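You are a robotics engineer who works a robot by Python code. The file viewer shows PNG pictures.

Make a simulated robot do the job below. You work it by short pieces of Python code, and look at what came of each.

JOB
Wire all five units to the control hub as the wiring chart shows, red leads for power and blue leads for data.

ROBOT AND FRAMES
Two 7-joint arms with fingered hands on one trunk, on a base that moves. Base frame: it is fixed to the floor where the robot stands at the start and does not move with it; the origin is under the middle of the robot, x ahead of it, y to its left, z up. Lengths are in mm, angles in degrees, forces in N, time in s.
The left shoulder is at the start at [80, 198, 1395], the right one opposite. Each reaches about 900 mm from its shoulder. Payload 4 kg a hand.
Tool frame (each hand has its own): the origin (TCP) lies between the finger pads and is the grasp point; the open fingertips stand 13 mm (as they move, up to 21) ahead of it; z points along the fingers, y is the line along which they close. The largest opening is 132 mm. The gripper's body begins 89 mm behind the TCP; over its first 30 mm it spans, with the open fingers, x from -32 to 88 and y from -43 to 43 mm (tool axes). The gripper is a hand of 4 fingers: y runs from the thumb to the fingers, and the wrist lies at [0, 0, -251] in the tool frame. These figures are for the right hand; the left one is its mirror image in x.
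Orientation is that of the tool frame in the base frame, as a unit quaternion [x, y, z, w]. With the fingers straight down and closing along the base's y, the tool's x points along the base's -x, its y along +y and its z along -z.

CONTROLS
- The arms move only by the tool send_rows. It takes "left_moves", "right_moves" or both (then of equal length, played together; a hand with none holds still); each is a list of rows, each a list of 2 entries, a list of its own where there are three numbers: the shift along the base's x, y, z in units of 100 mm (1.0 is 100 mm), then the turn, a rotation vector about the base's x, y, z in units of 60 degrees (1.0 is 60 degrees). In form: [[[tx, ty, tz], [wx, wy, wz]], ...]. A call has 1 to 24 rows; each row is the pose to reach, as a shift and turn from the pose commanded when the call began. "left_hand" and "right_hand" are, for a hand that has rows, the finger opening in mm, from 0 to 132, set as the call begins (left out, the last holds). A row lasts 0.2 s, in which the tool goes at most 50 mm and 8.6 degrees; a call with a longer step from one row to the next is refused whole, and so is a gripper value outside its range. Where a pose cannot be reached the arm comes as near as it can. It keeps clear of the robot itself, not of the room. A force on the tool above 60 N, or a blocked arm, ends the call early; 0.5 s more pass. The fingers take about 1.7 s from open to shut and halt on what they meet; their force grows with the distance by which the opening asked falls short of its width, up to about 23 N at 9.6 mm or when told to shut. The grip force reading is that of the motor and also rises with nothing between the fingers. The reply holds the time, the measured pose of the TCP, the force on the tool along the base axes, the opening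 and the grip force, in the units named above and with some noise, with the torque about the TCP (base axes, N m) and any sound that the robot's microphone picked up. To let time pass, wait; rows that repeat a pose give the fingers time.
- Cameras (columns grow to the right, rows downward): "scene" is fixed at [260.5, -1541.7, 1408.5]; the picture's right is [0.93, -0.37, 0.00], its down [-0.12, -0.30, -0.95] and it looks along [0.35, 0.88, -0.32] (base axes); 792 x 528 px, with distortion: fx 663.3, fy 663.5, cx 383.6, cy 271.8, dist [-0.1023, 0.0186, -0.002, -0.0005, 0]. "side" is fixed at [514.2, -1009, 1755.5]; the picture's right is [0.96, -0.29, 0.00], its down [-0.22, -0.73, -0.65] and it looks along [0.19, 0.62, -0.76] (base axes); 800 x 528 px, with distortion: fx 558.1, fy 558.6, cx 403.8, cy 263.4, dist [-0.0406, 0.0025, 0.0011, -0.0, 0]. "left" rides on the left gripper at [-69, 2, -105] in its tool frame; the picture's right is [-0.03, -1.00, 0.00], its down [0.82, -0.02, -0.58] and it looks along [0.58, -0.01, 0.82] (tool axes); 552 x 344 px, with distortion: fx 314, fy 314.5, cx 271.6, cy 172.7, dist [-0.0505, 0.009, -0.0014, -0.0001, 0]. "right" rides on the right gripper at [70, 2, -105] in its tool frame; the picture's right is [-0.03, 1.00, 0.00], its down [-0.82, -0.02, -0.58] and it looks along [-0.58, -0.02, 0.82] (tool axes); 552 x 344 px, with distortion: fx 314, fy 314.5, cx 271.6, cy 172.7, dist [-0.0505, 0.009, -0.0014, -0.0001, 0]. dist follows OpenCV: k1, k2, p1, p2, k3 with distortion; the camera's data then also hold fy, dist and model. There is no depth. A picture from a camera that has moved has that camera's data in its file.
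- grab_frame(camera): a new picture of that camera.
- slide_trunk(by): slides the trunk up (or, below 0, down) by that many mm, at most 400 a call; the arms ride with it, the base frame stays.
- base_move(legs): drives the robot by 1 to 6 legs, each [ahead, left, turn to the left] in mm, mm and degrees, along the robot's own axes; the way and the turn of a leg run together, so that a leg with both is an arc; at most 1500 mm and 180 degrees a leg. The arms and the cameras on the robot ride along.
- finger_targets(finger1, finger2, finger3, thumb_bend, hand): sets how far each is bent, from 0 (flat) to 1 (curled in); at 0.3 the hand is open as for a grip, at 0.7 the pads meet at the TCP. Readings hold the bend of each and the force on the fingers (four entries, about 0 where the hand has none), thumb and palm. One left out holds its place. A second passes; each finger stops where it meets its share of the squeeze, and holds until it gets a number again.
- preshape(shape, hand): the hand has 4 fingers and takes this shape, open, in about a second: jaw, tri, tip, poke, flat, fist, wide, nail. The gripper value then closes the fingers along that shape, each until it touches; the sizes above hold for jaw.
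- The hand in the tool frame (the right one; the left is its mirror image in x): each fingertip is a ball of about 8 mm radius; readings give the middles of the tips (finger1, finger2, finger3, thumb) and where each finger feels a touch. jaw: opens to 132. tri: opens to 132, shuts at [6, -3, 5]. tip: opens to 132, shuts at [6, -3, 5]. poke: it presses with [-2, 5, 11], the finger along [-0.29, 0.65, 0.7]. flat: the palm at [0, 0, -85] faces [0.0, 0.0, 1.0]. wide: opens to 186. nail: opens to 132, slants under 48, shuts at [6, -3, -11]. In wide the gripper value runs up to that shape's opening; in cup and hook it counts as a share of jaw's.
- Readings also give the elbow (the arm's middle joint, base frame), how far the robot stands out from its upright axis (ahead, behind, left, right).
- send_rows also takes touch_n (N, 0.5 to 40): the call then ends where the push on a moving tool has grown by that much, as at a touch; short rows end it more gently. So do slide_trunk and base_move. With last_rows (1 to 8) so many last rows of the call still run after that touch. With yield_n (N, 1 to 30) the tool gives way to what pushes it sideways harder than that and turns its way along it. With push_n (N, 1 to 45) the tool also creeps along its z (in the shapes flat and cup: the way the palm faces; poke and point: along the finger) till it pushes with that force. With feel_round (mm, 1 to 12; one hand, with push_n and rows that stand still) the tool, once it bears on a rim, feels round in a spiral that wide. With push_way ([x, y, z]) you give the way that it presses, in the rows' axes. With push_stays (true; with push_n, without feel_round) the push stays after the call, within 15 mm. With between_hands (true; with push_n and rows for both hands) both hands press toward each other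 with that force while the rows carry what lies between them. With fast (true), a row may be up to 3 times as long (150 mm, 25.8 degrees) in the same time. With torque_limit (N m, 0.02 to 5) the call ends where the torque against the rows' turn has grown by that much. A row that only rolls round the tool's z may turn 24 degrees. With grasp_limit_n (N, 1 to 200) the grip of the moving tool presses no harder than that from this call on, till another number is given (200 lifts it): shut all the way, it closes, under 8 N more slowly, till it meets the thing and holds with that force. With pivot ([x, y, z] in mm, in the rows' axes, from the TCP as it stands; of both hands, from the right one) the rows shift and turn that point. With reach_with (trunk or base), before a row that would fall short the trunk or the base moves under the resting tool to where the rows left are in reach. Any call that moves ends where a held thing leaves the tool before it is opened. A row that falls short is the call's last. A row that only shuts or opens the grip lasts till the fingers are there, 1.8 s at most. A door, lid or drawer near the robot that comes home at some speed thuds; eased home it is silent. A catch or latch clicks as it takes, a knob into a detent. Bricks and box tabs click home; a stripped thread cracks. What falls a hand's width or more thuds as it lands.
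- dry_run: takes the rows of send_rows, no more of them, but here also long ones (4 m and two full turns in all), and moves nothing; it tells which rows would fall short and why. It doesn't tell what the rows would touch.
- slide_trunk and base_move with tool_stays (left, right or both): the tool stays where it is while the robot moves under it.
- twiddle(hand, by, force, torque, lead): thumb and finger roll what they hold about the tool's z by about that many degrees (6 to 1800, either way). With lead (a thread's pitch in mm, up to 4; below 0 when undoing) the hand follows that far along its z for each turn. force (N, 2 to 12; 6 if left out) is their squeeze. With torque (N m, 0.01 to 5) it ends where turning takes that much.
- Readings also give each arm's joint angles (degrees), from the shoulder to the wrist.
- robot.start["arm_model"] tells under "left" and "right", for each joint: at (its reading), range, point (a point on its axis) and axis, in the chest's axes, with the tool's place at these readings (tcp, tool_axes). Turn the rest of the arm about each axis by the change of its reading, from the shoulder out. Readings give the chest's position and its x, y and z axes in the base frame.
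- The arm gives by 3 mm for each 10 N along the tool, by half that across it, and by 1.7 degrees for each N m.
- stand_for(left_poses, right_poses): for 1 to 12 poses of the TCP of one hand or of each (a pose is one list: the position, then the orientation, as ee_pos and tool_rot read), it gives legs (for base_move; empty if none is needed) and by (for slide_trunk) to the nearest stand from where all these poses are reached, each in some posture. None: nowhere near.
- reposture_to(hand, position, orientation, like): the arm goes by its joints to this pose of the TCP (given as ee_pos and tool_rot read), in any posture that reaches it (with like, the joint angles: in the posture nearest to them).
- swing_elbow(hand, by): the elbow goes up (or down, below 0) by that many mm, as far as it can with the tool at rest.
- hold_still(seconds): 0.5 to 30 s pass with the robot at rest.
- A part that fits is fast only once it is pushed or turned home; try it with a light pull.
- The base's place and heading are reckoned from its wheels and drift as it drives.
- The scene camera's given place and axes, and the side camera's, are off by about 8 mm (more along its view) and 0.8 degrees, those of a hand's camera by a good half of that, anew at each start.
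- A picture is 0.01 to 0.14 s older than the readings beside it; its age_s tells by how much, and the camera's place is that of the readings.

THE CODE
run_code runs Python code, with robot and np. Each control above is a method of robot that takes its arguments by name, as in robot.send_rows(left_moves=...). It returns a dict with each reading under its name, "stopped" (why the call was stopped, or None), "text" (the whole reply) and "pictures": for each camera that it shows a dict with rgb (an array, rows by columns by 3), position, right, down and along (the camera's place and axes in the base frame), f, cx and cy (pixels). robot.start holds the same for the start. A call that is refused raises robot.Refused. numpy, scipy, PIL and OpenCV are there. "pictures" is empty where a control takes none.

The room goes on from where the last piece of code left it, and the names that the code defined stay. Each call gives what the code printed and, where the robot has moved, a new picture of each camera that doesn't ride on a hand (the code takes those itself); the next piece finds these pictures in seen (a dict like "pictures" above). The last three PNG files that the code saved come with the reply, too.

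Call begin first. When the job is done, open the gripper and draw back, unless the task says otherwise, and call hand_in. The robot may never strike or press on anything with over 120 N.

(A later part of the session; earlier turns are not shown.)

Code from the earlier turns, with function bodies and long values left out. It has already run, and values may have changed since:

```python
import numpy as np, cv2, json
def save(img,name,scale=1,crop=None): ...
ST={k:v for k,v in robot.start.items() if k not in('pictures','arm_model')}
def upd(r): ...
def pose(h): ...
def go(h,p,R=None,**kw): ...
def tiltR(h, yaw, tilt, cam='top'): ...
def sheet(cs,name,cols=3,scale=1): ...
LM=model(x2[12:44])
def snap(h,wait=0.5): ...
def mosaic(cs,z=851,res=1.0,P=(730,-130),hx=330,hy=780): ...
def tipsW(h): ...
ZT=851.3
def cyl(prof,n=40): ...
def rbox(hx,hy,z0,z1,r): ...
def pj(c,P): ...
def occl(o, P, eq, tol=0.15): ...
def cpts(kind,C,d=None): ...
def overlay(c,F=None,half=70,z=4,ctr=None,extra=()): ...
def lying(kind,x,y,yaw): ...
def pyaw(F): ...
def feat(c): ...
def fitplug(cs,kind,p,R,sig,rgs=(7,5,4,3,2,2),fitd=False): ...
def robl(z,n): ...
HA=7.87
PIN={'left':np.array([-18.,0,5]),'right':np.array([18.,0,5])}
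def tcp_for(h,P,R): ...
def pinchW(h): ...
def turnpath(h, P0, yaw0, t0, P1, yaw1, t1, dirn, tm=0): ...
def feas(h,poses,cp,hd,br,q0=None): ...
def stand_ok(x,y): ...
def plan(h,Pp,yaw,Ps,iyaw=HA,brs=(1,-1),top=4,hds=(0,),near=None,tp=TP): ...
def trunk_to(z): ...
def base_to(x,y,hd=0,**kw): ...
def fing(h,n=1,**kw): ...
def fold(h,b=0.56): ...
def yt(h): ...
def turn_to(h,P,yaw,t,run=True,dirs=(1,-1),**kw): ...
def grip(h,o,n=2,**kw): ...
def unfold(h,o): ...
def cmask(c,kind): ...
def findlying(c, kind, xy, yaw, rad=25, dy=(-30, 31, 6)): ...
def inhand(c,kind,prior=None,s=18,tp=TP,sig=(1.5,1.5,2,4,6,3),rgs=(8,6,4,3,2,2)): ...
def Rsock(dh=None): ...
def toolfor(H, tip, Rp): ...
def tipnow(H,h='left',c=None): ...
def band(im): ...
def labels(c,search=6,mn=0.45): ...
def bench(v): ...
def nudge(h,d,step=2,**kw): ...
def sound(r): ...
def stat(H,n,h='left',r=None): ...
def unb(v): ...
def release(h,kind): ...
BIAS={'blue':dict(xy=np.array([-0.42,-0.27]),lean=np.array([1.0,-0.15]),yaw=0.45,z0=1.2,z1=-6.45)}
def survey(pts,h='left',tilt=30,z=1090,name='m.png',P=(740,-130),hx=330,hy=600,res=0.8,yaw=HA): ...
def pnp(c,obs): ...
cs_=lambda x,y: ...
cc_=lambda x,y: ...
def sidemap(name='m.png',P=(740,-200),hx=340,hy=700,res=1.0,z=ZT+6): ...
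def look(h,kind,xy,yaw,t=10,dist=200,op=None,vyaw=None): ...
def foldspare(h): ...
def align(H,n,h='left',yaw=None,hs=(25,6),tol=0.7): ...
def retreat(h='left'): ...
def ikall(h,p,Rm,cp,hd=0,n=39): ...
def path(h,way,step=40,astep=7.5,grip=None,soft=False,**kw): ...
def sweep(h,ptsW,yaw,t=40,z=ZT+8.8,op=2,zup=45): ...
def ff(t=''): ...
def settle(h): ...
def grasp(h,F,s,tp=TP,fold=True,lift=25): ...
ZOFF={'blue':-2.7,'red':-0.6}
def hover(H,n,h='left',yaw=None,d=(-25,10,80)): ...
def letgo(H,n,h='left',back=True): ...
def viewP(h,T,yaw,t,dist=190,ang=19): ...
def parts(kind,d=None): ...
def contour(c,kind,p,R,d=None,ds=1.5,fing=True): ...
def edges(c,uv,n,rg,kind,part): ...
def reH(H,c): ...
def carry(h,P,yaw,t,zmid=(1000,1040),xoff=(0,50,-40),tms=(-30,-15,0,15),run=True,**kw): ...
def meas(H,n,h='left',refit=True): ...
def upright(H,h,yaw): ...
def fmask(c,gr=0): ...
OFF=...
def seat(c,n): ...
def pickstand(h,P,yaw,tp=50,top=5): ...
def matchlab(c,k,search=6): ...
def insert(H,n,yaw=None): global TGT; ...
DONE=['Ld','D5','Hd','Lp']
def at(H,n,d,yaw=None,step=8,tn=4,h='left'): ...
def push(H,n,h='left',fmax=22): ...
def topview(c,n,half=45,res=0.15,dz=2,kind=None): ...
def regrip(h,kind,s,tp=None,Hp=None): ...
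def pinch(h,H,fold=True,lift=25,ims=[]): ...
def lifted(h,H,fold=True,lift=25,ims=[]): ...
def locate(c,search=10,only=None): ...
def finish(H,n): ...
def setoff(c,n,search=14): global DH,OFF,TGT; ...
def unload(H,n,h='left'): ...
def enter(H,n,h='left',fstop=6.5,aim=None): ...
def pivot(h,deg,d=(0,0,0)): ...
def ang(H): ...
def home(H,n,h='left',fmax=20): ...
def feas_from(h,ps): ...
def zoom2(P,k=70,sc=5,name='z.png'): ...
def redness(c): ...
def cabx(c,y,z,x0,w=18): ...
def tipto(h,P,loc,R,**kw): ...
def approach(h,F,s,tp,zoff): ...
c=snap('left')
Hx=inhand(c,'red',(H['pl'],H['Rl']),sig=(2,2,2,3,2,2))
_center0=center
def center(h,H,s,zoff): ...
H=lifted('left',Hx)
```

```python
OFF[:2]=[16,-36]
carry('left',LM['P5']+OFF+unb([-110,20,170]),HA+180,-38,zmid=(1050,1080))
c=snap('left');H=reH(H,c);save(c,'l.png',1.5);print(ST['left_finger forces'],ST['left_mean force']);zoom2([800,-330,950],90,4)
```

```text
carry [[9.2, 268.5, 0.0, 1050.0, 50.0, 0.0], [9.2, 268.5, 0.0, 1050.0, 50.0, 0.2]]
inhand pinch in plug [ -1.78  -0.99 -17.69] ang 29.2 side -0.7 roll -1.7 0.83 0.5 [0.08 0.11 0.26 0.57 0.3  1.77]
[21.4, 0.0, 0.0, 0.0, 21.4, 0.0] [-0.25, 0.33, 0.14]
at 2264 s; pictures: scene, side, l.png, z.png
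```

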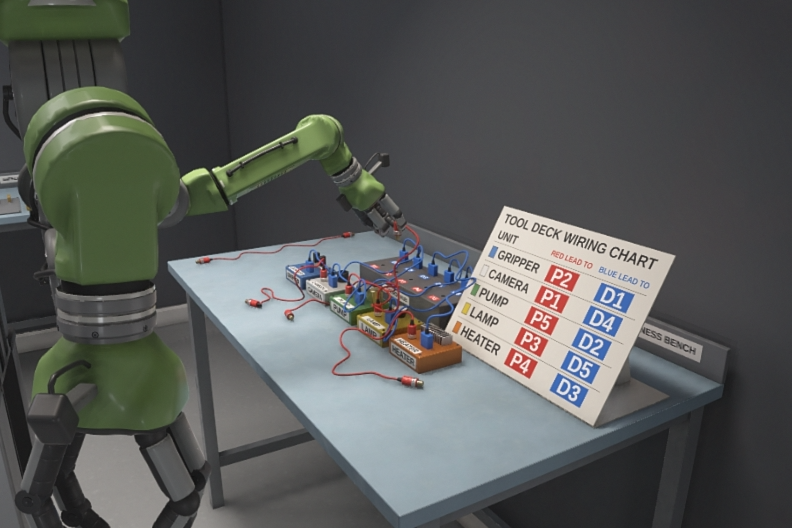

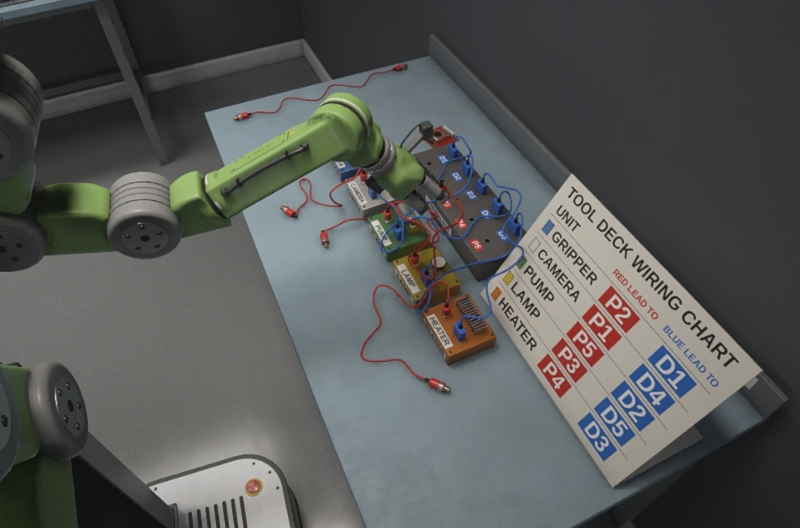

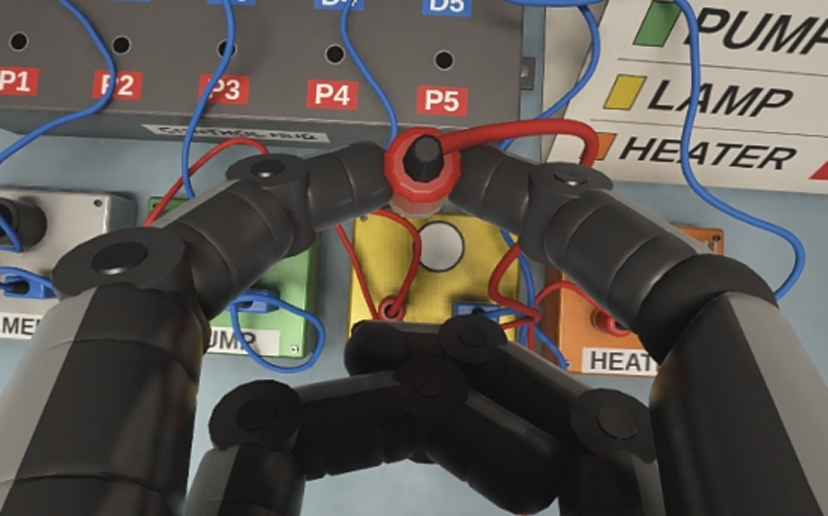

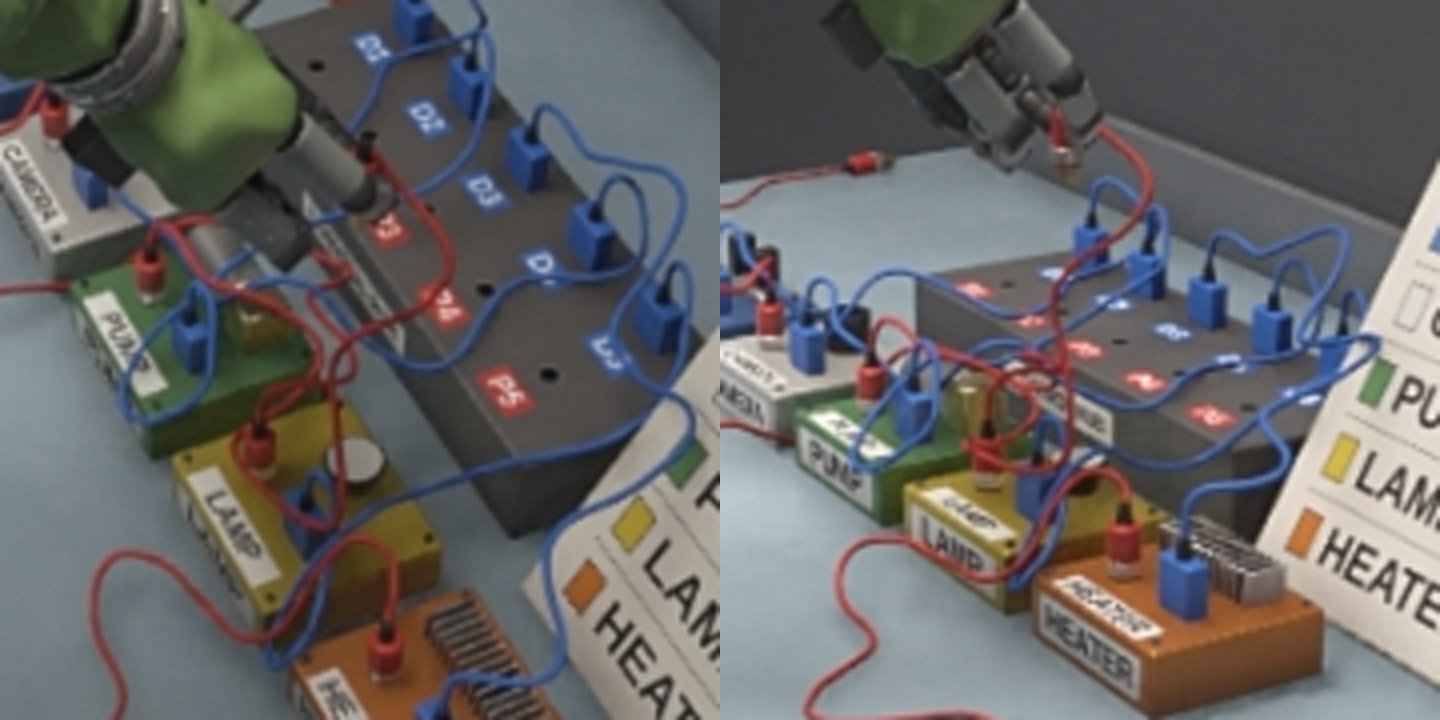

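```python
go('left',tcp_for('left',LM['P5']+OFF+unb([-35,10,115]),pose('left')[1]),step=12);c=snap('left');TGT='P5'
def refit(c,H,angs=(30,34,38,42,46)):
    import io,contextlib
    s=-H['Rl'].inv().apply(PIN['left']-H['pl'])[2];o=[]
    for a in angs:
        Rl=tiltR('left',0,90-a,'low').inv()*lying('red',0,0,0)[1]
        with contextlib.redirect_stdout(io.StringIO()): F=inhand(c,'red',(PIN['left']+Rl.apply([0.4,0.9,s]),Rl),sig=(1,1,.3,3,4,3),rgs=(5,4,3,2,2))
        o.append(F);print(a,round(ang(F),1),F['Rl'].inv().apply(PIN['left']-F['pl']),F['good'],F['rms'])
    return max(o,key=lambda F:F['good'])
H=refit(c,H); setoff(c,'P5'); save(c,'l.png',1.5); save(overlay(c,H,60,3),'o.png')
```

```text
30 39.0 [ -0.49  -0.65 -17.93] 0.76 0.49
34 39.0 [ -0.45  -0.66 -17.98] 0.75 0.47
38 38.9 [ -0.46  -0.66 -18.01] 0.77 0.48
42 39.0 [ -0.49  -0.67 -18.12] 0.76 0.51
46 39.0 [ -0.49  -0.66 -18.14] 0.75 0.47
seen {'P2': [23.59, -35.08]}
labels {'P2': ([23.46, -34.01], 0.6), 'D2': ([23.71, -36.7], 0.85), 'P3': ([20.89, -34.14], 0.6), 'D3': ([21.05, -36.86], 0.88), 'D4': ([18.42, -37.11], 0.78), 'D5': ([15.56, -35.83], 0.94)}
OFF [ 15.58 -36.06   0.  ] DH -2.33
at 2267 s; pictures: scene, side, l.png, o.png
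```

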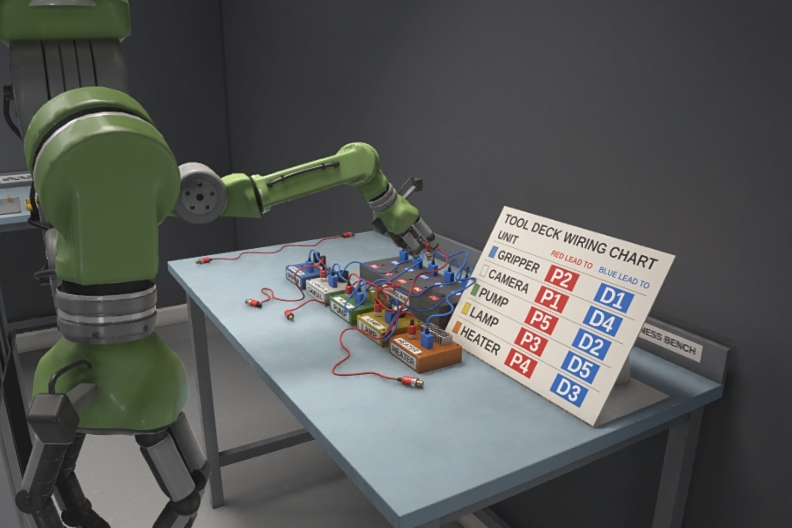

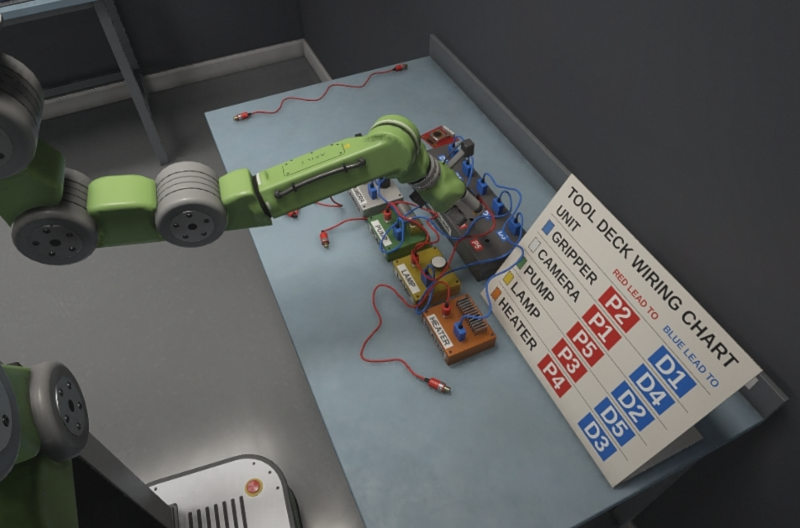

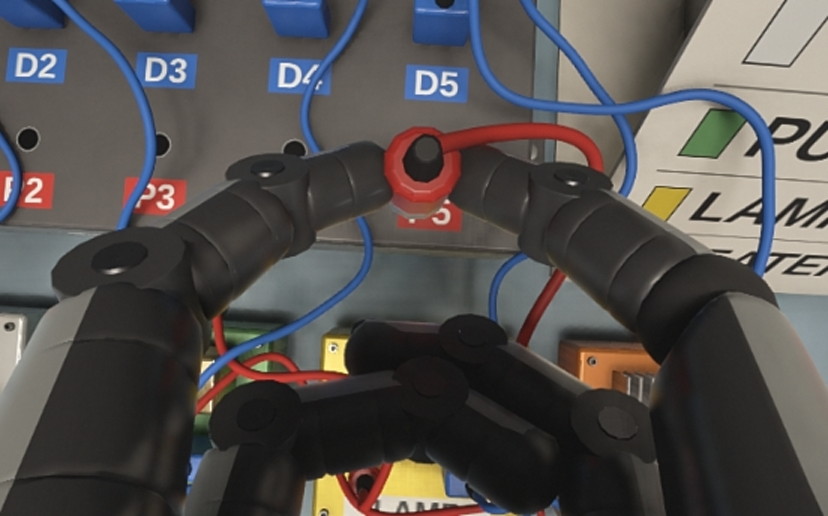

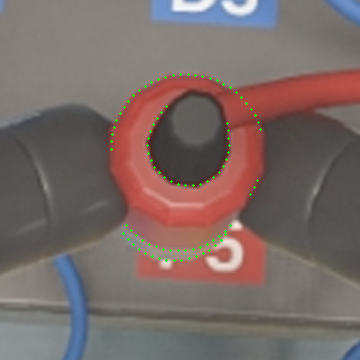

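```python
H=hover(H,'P5',d=(-52,5,45))
H=align(H,'P5',hs=(20,5),tol=0.6)
```

```text
inhand pinch in plug [ -0.59  -0.58 -18.34] ang 39.0 side 2.2 roll 2.9 0.46 0.68 [0.06 0.06 0.23 0.29 0.23 2.24]
seen {'P3': [21.13, -35.67], 'P4': [18.6, -35.72], 'P5': [16.0, -35.75]}
labels {'P3': ([21.07, -34.94], 0.78), 'P4': ([18.49, -34.87], 0.97)}
OFF [ 16.03 -36.21   0.  ] DH -2.25
  err [-1.  -0.9 21. ] lab 0.9 lean [-0.4 -0.2]  F [-0.3 -0.1  0.1] s -18.4 ang 39.2 fit 0.69 ff [22  0  0  0 22]
  err [-0.3  0.9  5.6] lab 0.85 lean [0.3 0. ]  F [-0.3  0.1  0. ] s -18.6 ang 39.2 fit 0.69 ff [22  0  0  0 21]
at 2277 s; pictures: scene, side, v.png, l.png, o.png
```

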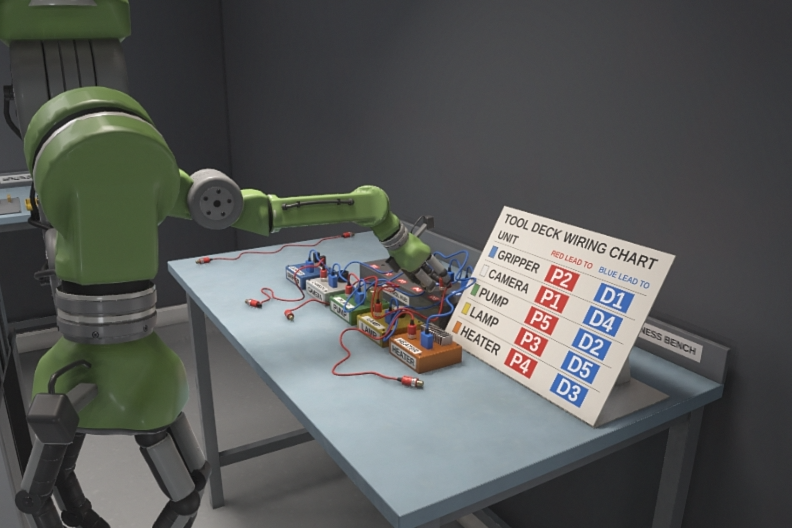

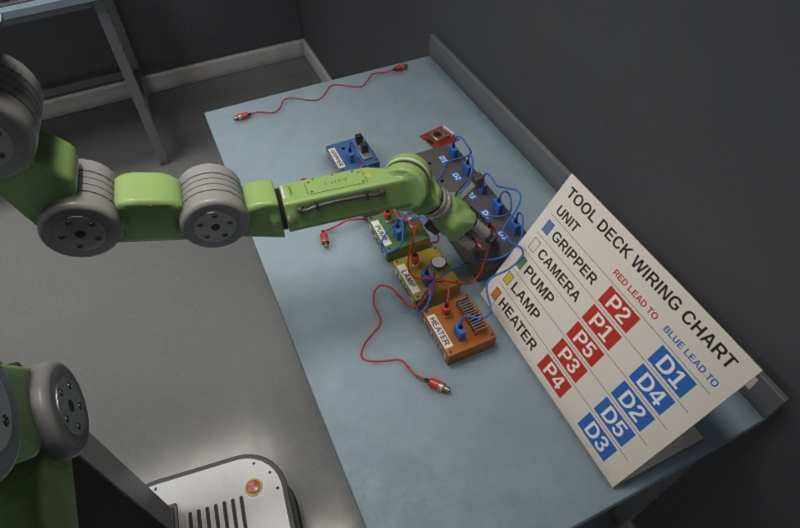

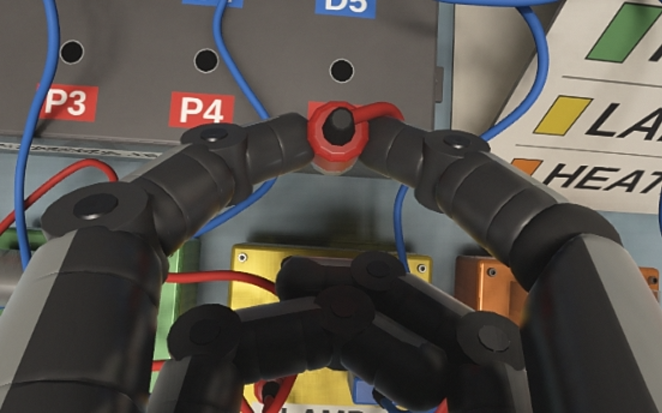

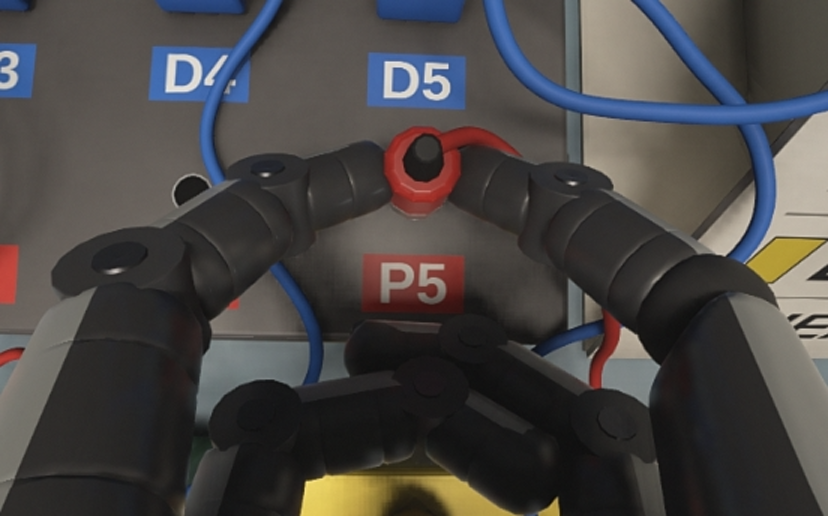

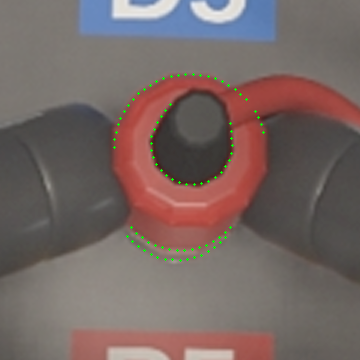

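```python
BIAS['red']['xy']=np.array([-0.75,0.3])
H,e=enter(H,'P5')
if e[2]<-1.5:
    H,ok=home(H,'P5');print(ok)
    if ok: DONE.append('P5');letgo(H,'P5')
```

```text
err [-0.4  0.9  5.5] lab 0.85 lean [ 0.2 -0. ]  F [ 0.1 -0.2 -0.1] s -18.6 ang 39.3 fit 0.69 ff [22  0  0  0 21]
  err [-0.3  0.6  3.8] lab 0.85 lean [0.3 0.1]  F [-0.   0.2 -0.4] s -18.7 ang 39.2 fit 0.71 ff [22  0  0  0 21]
  err [-0.7 -0.6  2.5] lab 0.84 lean [0.3 0.1]  F [-0.2 -0.2  0.3] s -18.8 ang 39.2 fit 0.71 ff [22  0  0  0 22]
  err [-0.5  0.2  0.3] lab 0.83 lean [0.8 0.2]  F [-0.   0.3  1.5] s -18.8 ang 38.7 fit 0.69 ff [22  0  0  0 22]
  err [-0.4  0.4  0. ] lab 0.82 lean [1.8 0.5]  F [-0.   0.8  2.7] s -18.8 ang 37.9 fit 0.68 ff [22  0  0  0 22]
  err [-0.2  0.2 -2.7] lab 0.79 lean [ 2.1 -0.1]  F [0.1 0.6 4.1] s -18.8 ang 37.7 fit 0.68 ff [22  0  0  0 22]
  err [-0.4  0.3 -1.8] lab 0.78 lean [ 2.2 -0.3]  F [-0.3  0.1  4.3] s -18.7 ang 37.5 fit 0.69 ff [22  0  0  0 22]
  err [-0.4  0.3 -2.5] lab 0.79 lean [ 1.7 -0.2]  F [-0.1  0.1  5.8] s -18.7 ang 38.1 fit 0.71 ff [23  0  0  0 23]
  err [-0.4  0.5 -2.6] lab 0.81 lean [ 0.4 -0. ]  F [-0.5  0.1  6.8] s -18.6 ang 39.6 fit 0.67 ff [23  0  0  0 23]
  err [-0.4  0.4 -2.6] lab 0.81 lean [ 0.4 -0.2]  F [-0.8  0.1  6.8] s -18.7 ang 39.6 fit 0.68 ff [23  0  0  0 23]
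  err [-0.4  0.3 -4.9] lab 0.82 lean [-0.1 -0.3]  F [-0.7  0.6  9.1] s -18.6 ang 40.3 fit 0.68 ff [24  0  0  0 24]
  err [-0.3  0.3 -5.7] lab 0.8 lean [0.9 0.2]  F [-0.9  0.9 11.6] s -18.5 ang 39.5 fit 0.68 ff [24  0  0  0 24]
  err [-0.5  0.3 -8.9] lab 0.83 lean [-0.5  0.1]  F [-0.9  0.7  9.8] s -18.5 ang 40.9 fit 0.7 ff [24  0  0  0 24]
['heard: snap']
  err [-0.4  0.4 -8.8] lab 0.83 lean [-0.6  0.3]  F [-0.8 -0.2 12.4] s -18.4 ang 41.1 fit 0.69 ff [25  0  0  0 24]
HOME z -8.9 -8.8
True
  err [-0.4  0.2 -8.3] lab 0.83 lean [-0.3  0.1]  F [0.4 0.3 5. ] s -18.5 ang 40.2 fit 0.7 ff [24  0  0  0 23]
  err [-0.4  0.2 -8.7] lab 0.81 lean [ 0.4 -0. ]  F [ 2.7 -0.5  1.9] s -18.6 ang 39.2 fit 0.7 ff [22  0  0  0 22]
  err [-0.3  0.3 -8.6] lab 0.8 lean [ 0.6 -0.4]  F [ 0.6 -2.2 -3.8] s -18.7 ang 38.6 fit 0.7 ff [20  0  0  0 23]
open [-17.2, 26.2, 5.3] [-17.7, -23.7, -1.1] [0.0, 0.1, 0.0, 0.0, 0.0, 0.0] []
None [] [0.04, -0.03, -0.22]
at 2309 s; pictures: scene, side, o.png, l.png
```

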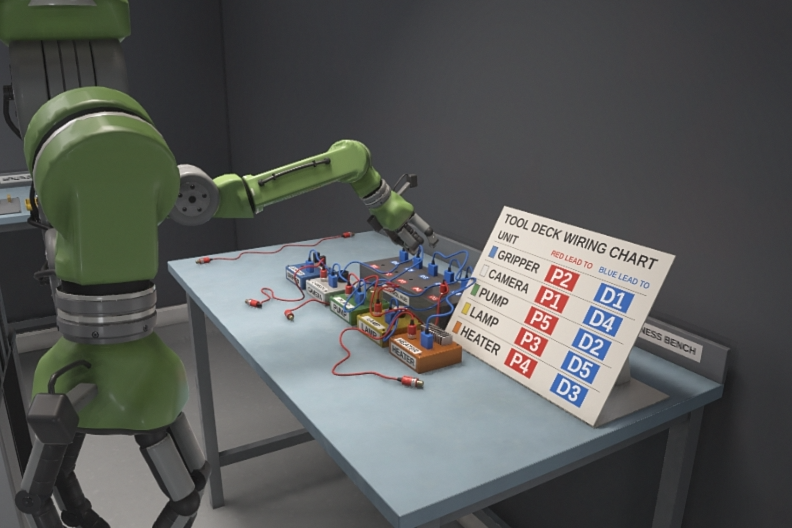

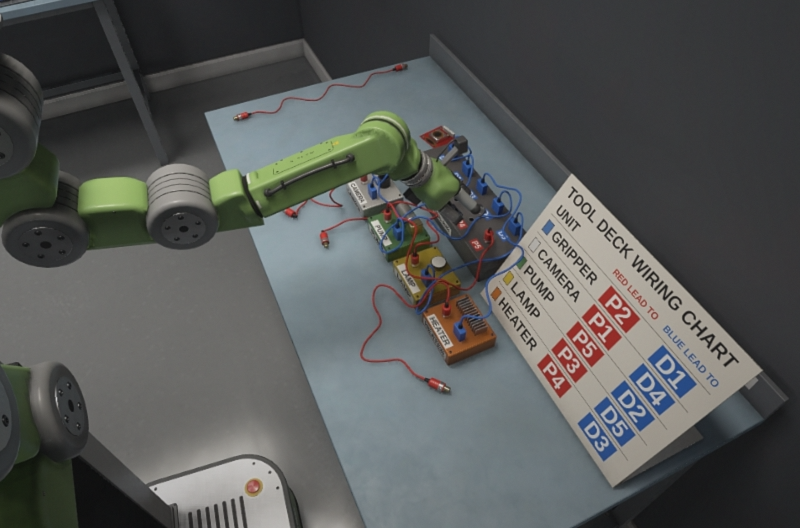

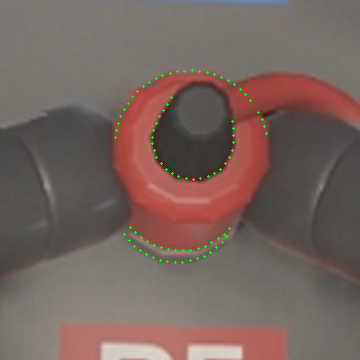

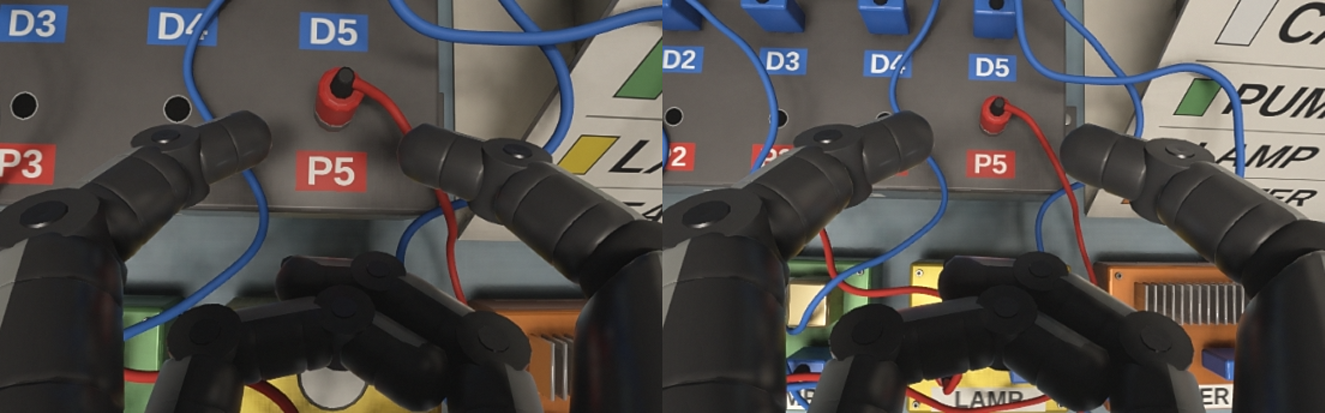

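```python
go('left',pose('left')[0]+[-40,0,60],step=15);unfold('left',32)
p=np.array([706,-592,858.]);OFF[:2]=[8,-30];T=p+OFF
carry('left',viewP('left',T,-50,20,210)+[0,0,60],-50,20,zmid=(1070,1100))
turn_to('left',viewP('left',T,-50,15,230),-50,15);c=snap('left');F=findlying(c,'red',T[:2],-50)
save(c,'l.png',1.5);save(mosaic([c],ZT+8,0.25,T[:2]+[0,20],90,120),'m.png');zoom2(p,60,6)
```

```text
carry [[21.9, -235.6, 15.0, 1070.0, 50.0, 0.0], [18.0, -235.6, 0.0, 1070.0, 50.0, 0.0]]
turn [(38, 0, 0)]
lying [ 726.28 -617.87  859.43] -46.5 score 0.92 0.27 0.83
at 2333 s; pictures: scene, side, l.png, m.png, z.png
```

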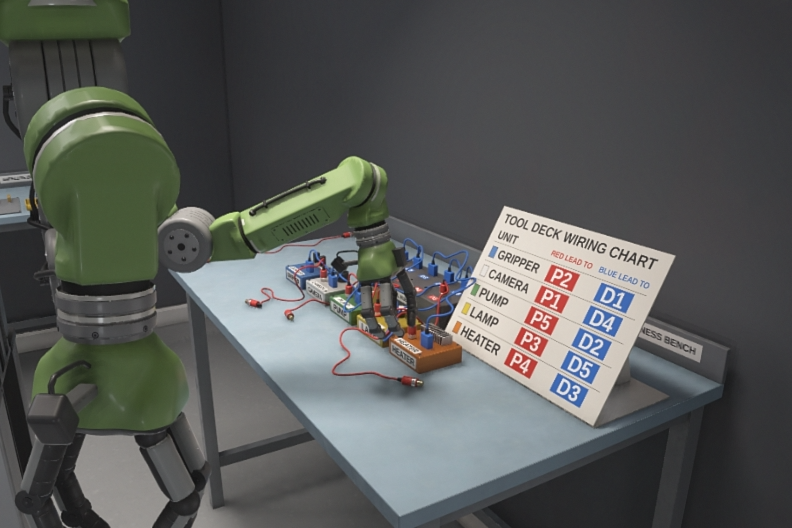

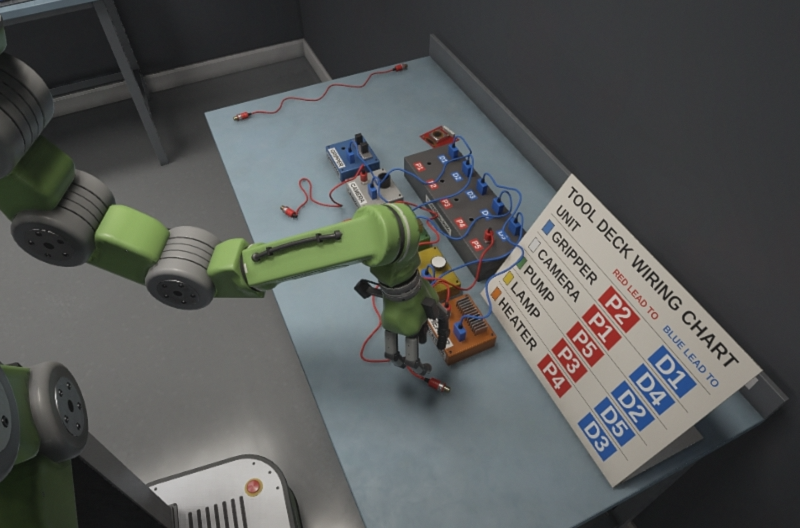

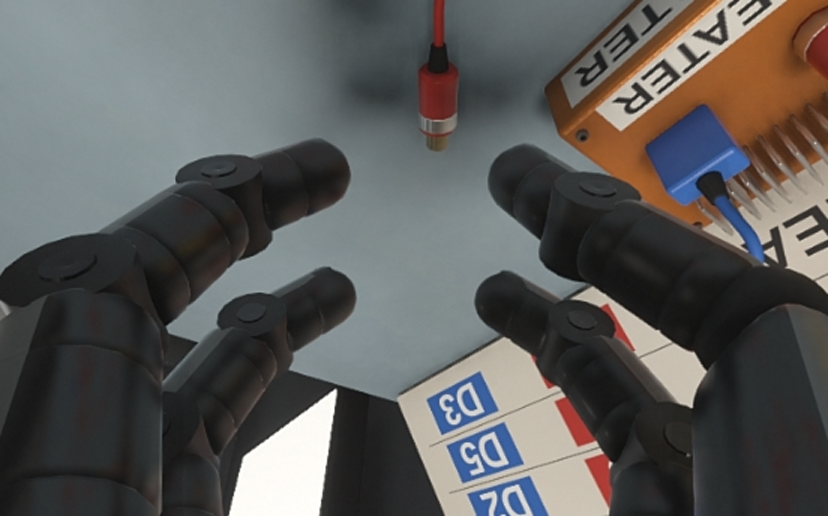

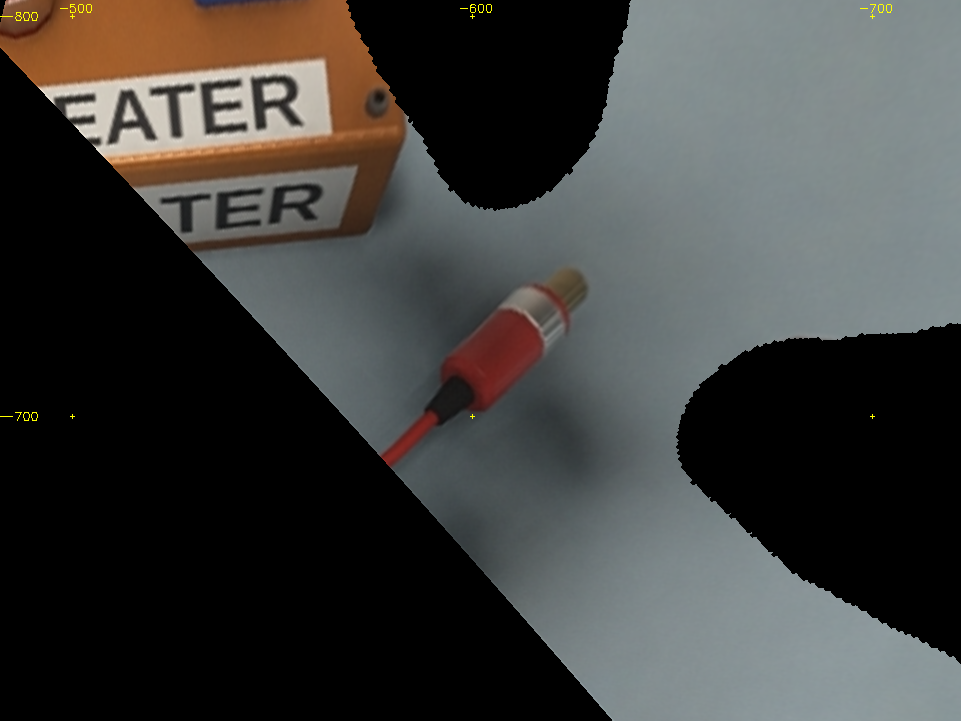

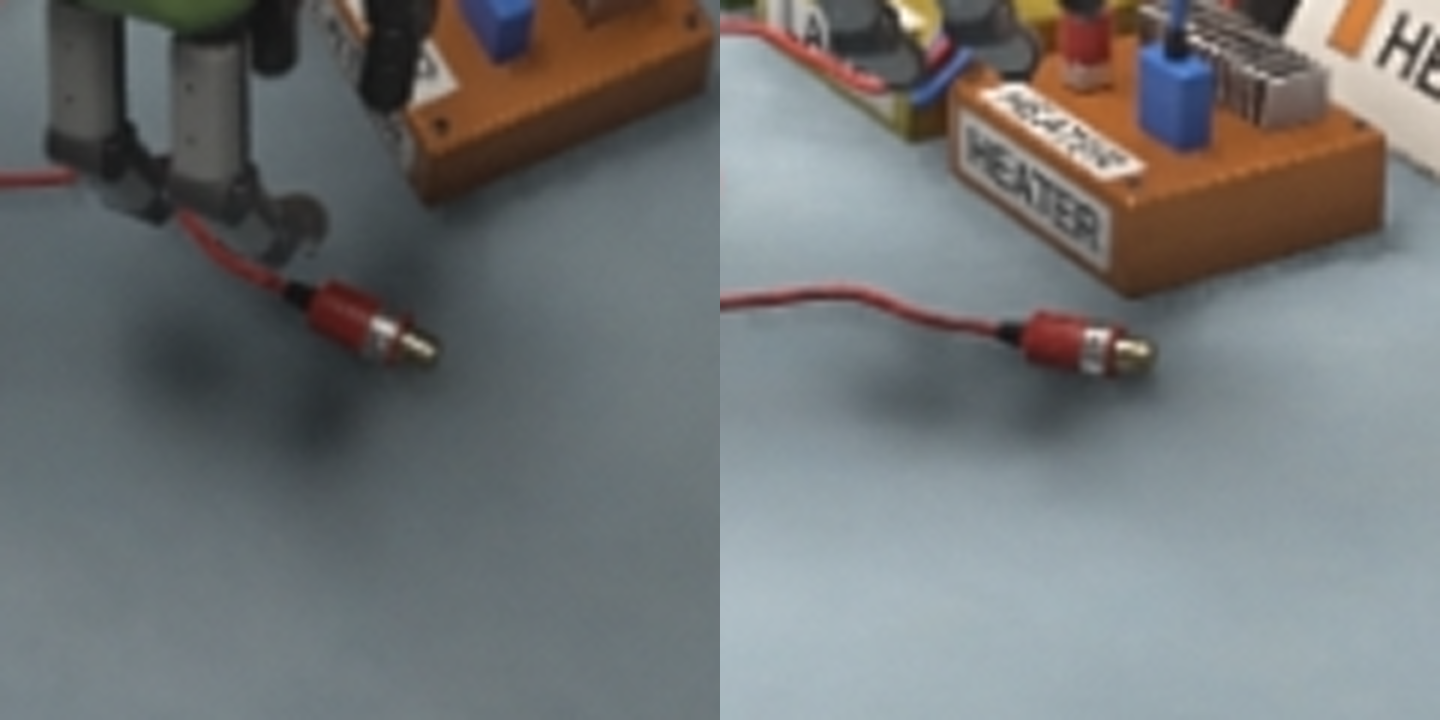

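```python
G=np.array([675,-555,853.])
turn_to('left',viewP('left',G,-75,25,200),-75,25);c1=snap('left')
nudge('left',[-45,-10,0],step=15);c2=snap('left')
for y in(-570,-560,-550,-540,-530):
    zs=np.arange(851,875,1.);x0=cabx(c1,y,854,675,22);d=np.array([cabx(c1,y,z,x0,12)-cabx(c2,y,z,x0,12) for z in zs]);i=np.abs(d).argmin();print(y,zs[i],round(cabx(c1,y,zs[i],x0,12),1),round(d[i],2))
save(c1,'l.png',1.5);save(mosaic([c1],ZT+2,0.25,G[:2],90,120),'m.png')
```

```text
turn [(39, -26, 0)]
-570 851.0 684.8 6.99
-560 856.0 682.1 -0.19
-550 854.0 679.7 -0.01
-540 852.0 675.4 -0.01
-530 851.0 654.9 1.34
at 2338 s; pictures: scene, side, l.png, m.png
```

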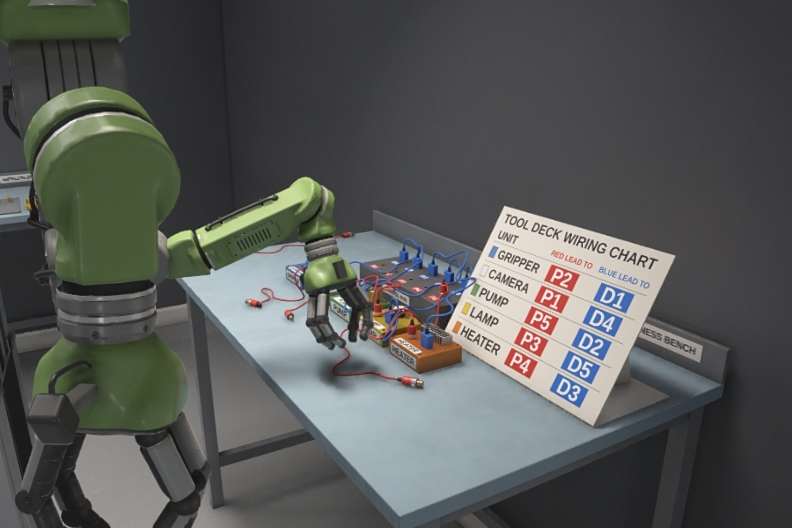

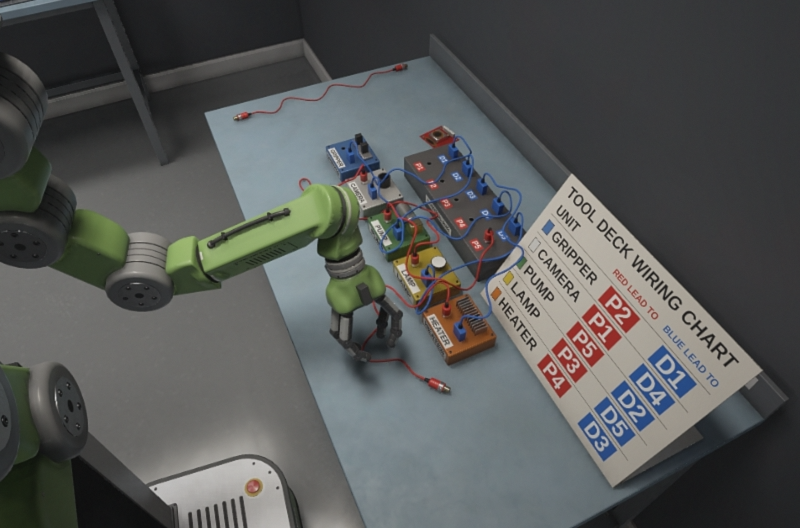

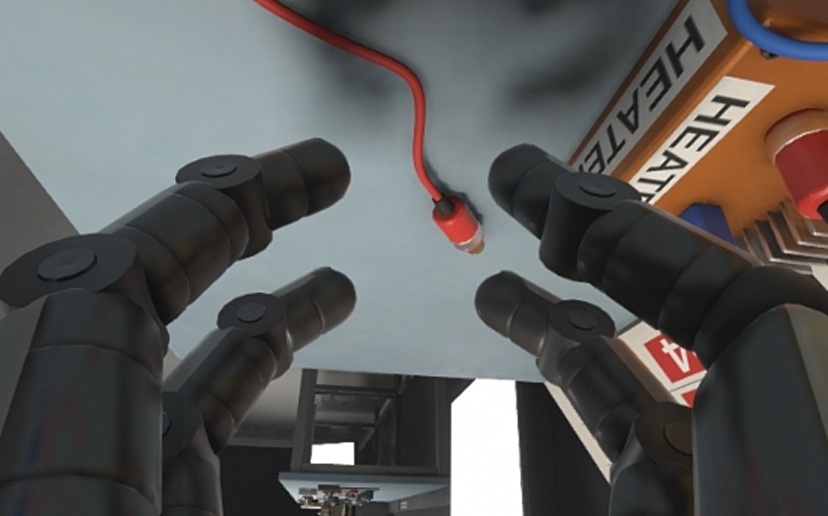

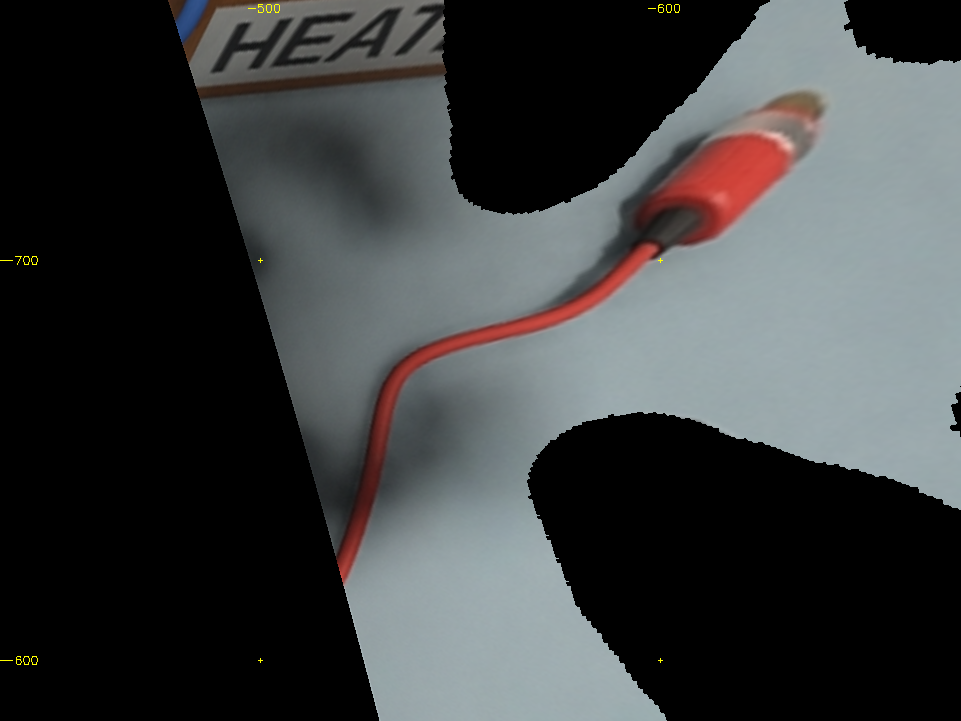

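```python
G=np.array([681.3,-557,861.3]);R=tiltR('left',-76,30,'low');grip('left',16)
turn_to('left',G+[0,0,50],-76,30)
r=go('left',tcp_for('left',G+[0,0,8],R),R,step=6,touch_n=3,soft=True);print(r['stopped'])
r=go('left',tcp_for('left',G,R),R,step=2,touch_n=2,soft=True);print(r['stopped'],pinchW('left'),ST['left_finger forces']);a=snap('left')
for o in(8,0): grip('left',o,3);upd(robot.hold_still(seconds=0.8))
print(ST['left_finger forces'],ST['left_mean force'])
for i in range(4):
    if ST['left_mean force'][2]>1.2: break
    nudge('left',[0,0,-1.0],step=1);upd(robot.hold_still(seconds=0.5));print(pinchW('left'),ST['left_mean force'],ST['left_finger forces'])
r=nudge('left',[-52,4,0],step=4,touch_n=5);b=snap('left');print(r['stopped'],pinchW('left'),ST['left_mean force'])
sheet([a,b],'l.png',2,1.3);zoom2(p,60,6)
```

```text
turn [(37, -1, 0)]
None
None [ 680.87 -554.85  861.41] [0.0, 0.0, 0.0, 0.0, 0.0, 0.0]
[0.0, 0.1, 0.0, 0.0, 0.0, 0.1] [-0.01, -0.43, 1.46]
None [ 627.37 -551.65  860.31] [0.69, 0.31, 2.46]
at 2353 s; pictures: scene, side, l.png, z.png
```

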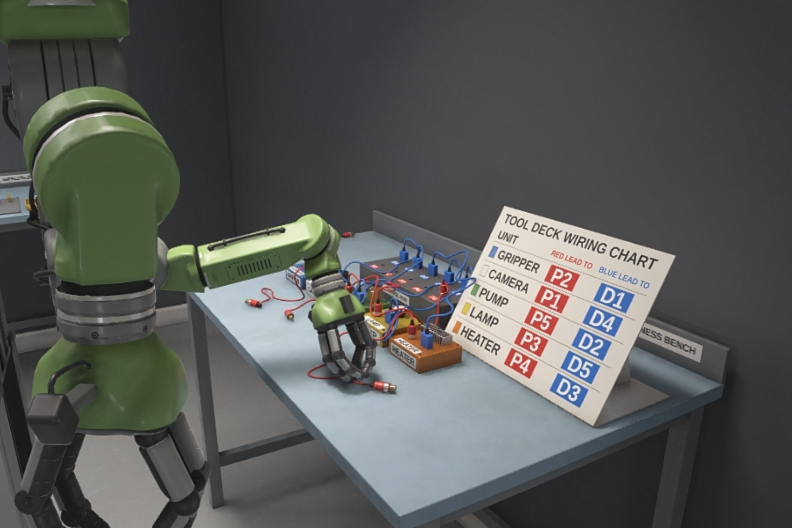

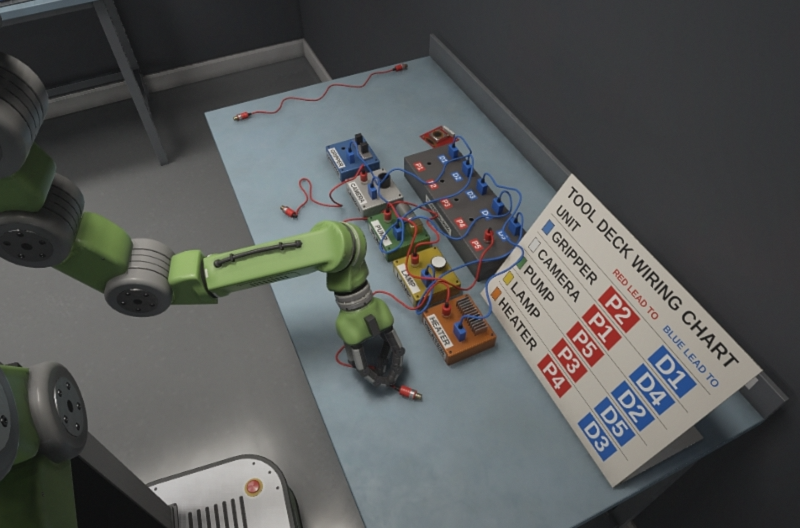

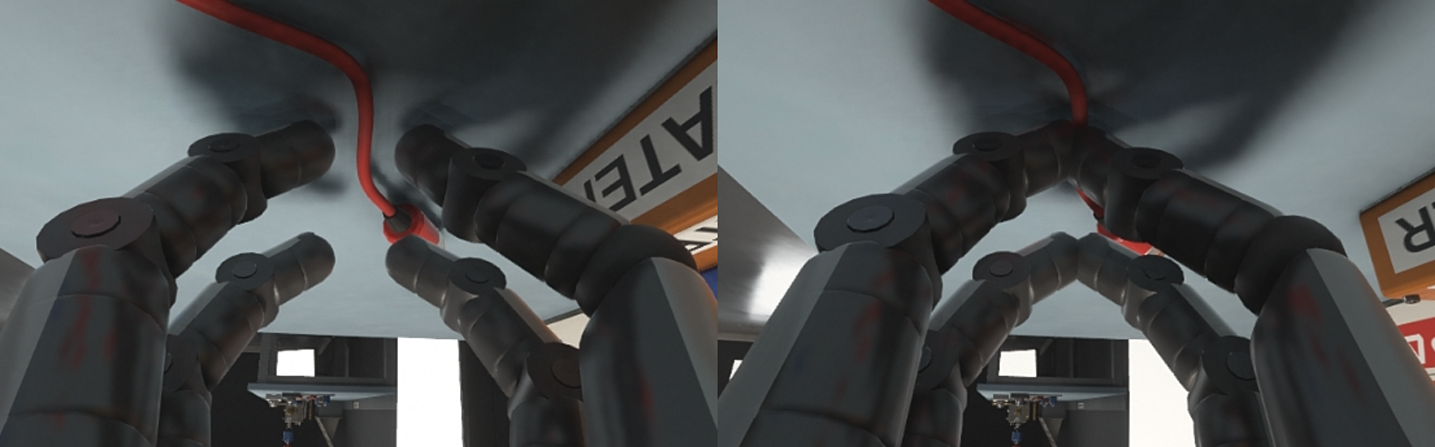

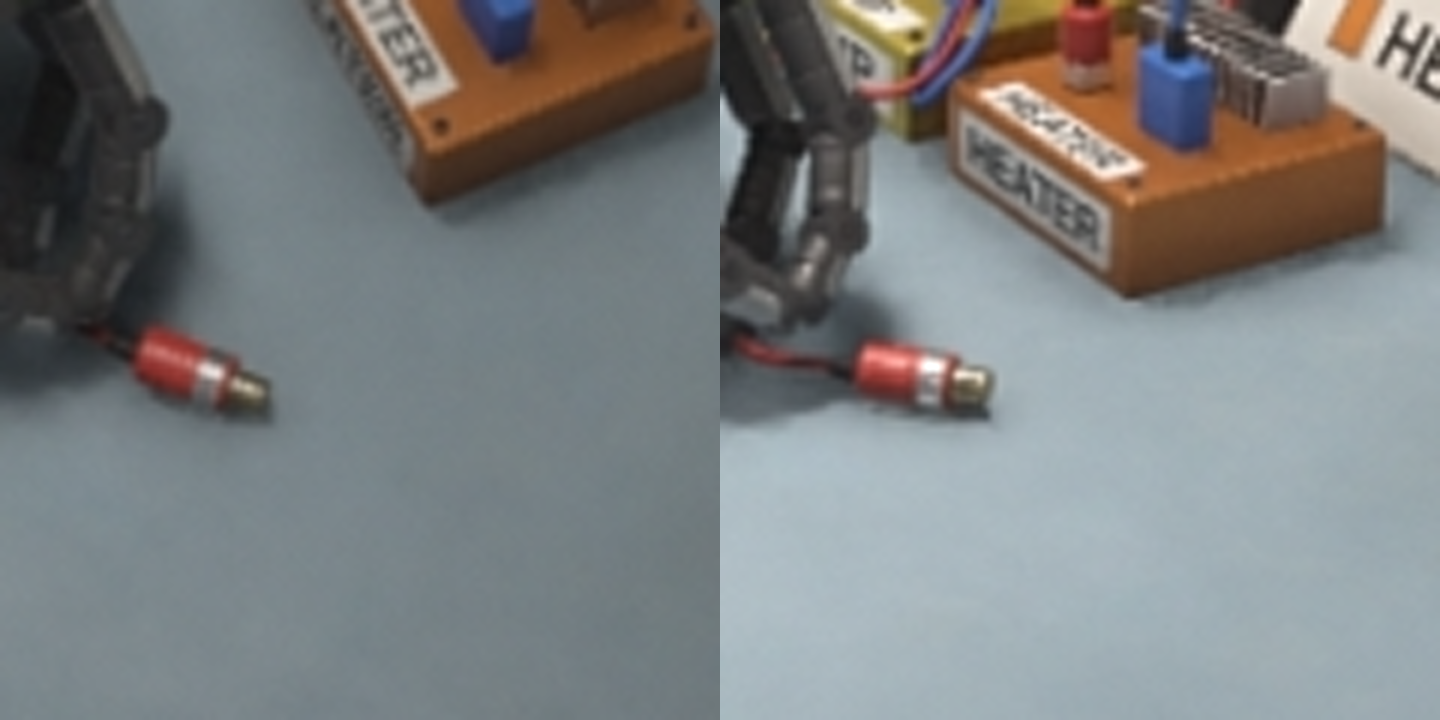

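```python
nudge('left',[0,0,2],step=1);grip('left',32);upd(robot.hold_still(seconds=1.0));nudge('left',[0,0,60],step=8)
F=look('left','red',np.array([676,-610])-OFF[:2],-42,t=20,op=32)
save(F['c'],'l.png',1.5);save(overlay(F['c'],F,60,3),'o.png')
```

```text
turn [(32, 34, 0), (-1, -326, 0), (-1, -326, -25)]
turn [(32, 0, 0)]
code22:31: RuntimeWarning: invalid value encountered in scalar divide
  return dict(p=p,R=R,d=d,kind=kind,rms=round(float(np.sqrt((r**2).sum()/(wt**2).sum())),2),good=round(float(((np.abs(r)<.7*wt+1e-9)&(wt>.3)).mean()),2),sd=np.sqrt(np.diag(np.linalg.inv(s.jac.T@s.jac)))[:6])
lying [ 680.83 -622.81  859.3 ] -72.0 score -0.0 nan 0.0
Traceback (most recent call last):
  File "code184", line 2, in <module>
    F=look('left','red',np.array([676,-610])-OFF[:2],-42,t=20,op=32)
  File "code45", line 9, in look
    save(c,'l.png',1.5);save(overlay(c,F),'o.png');raise Halt('poor fit')
                                                   ^^^^^^^^^^^^^^^^^^^^^^
Halt: poor fit
at 2364 s; pictures: scene, side, l.png, o.png
```

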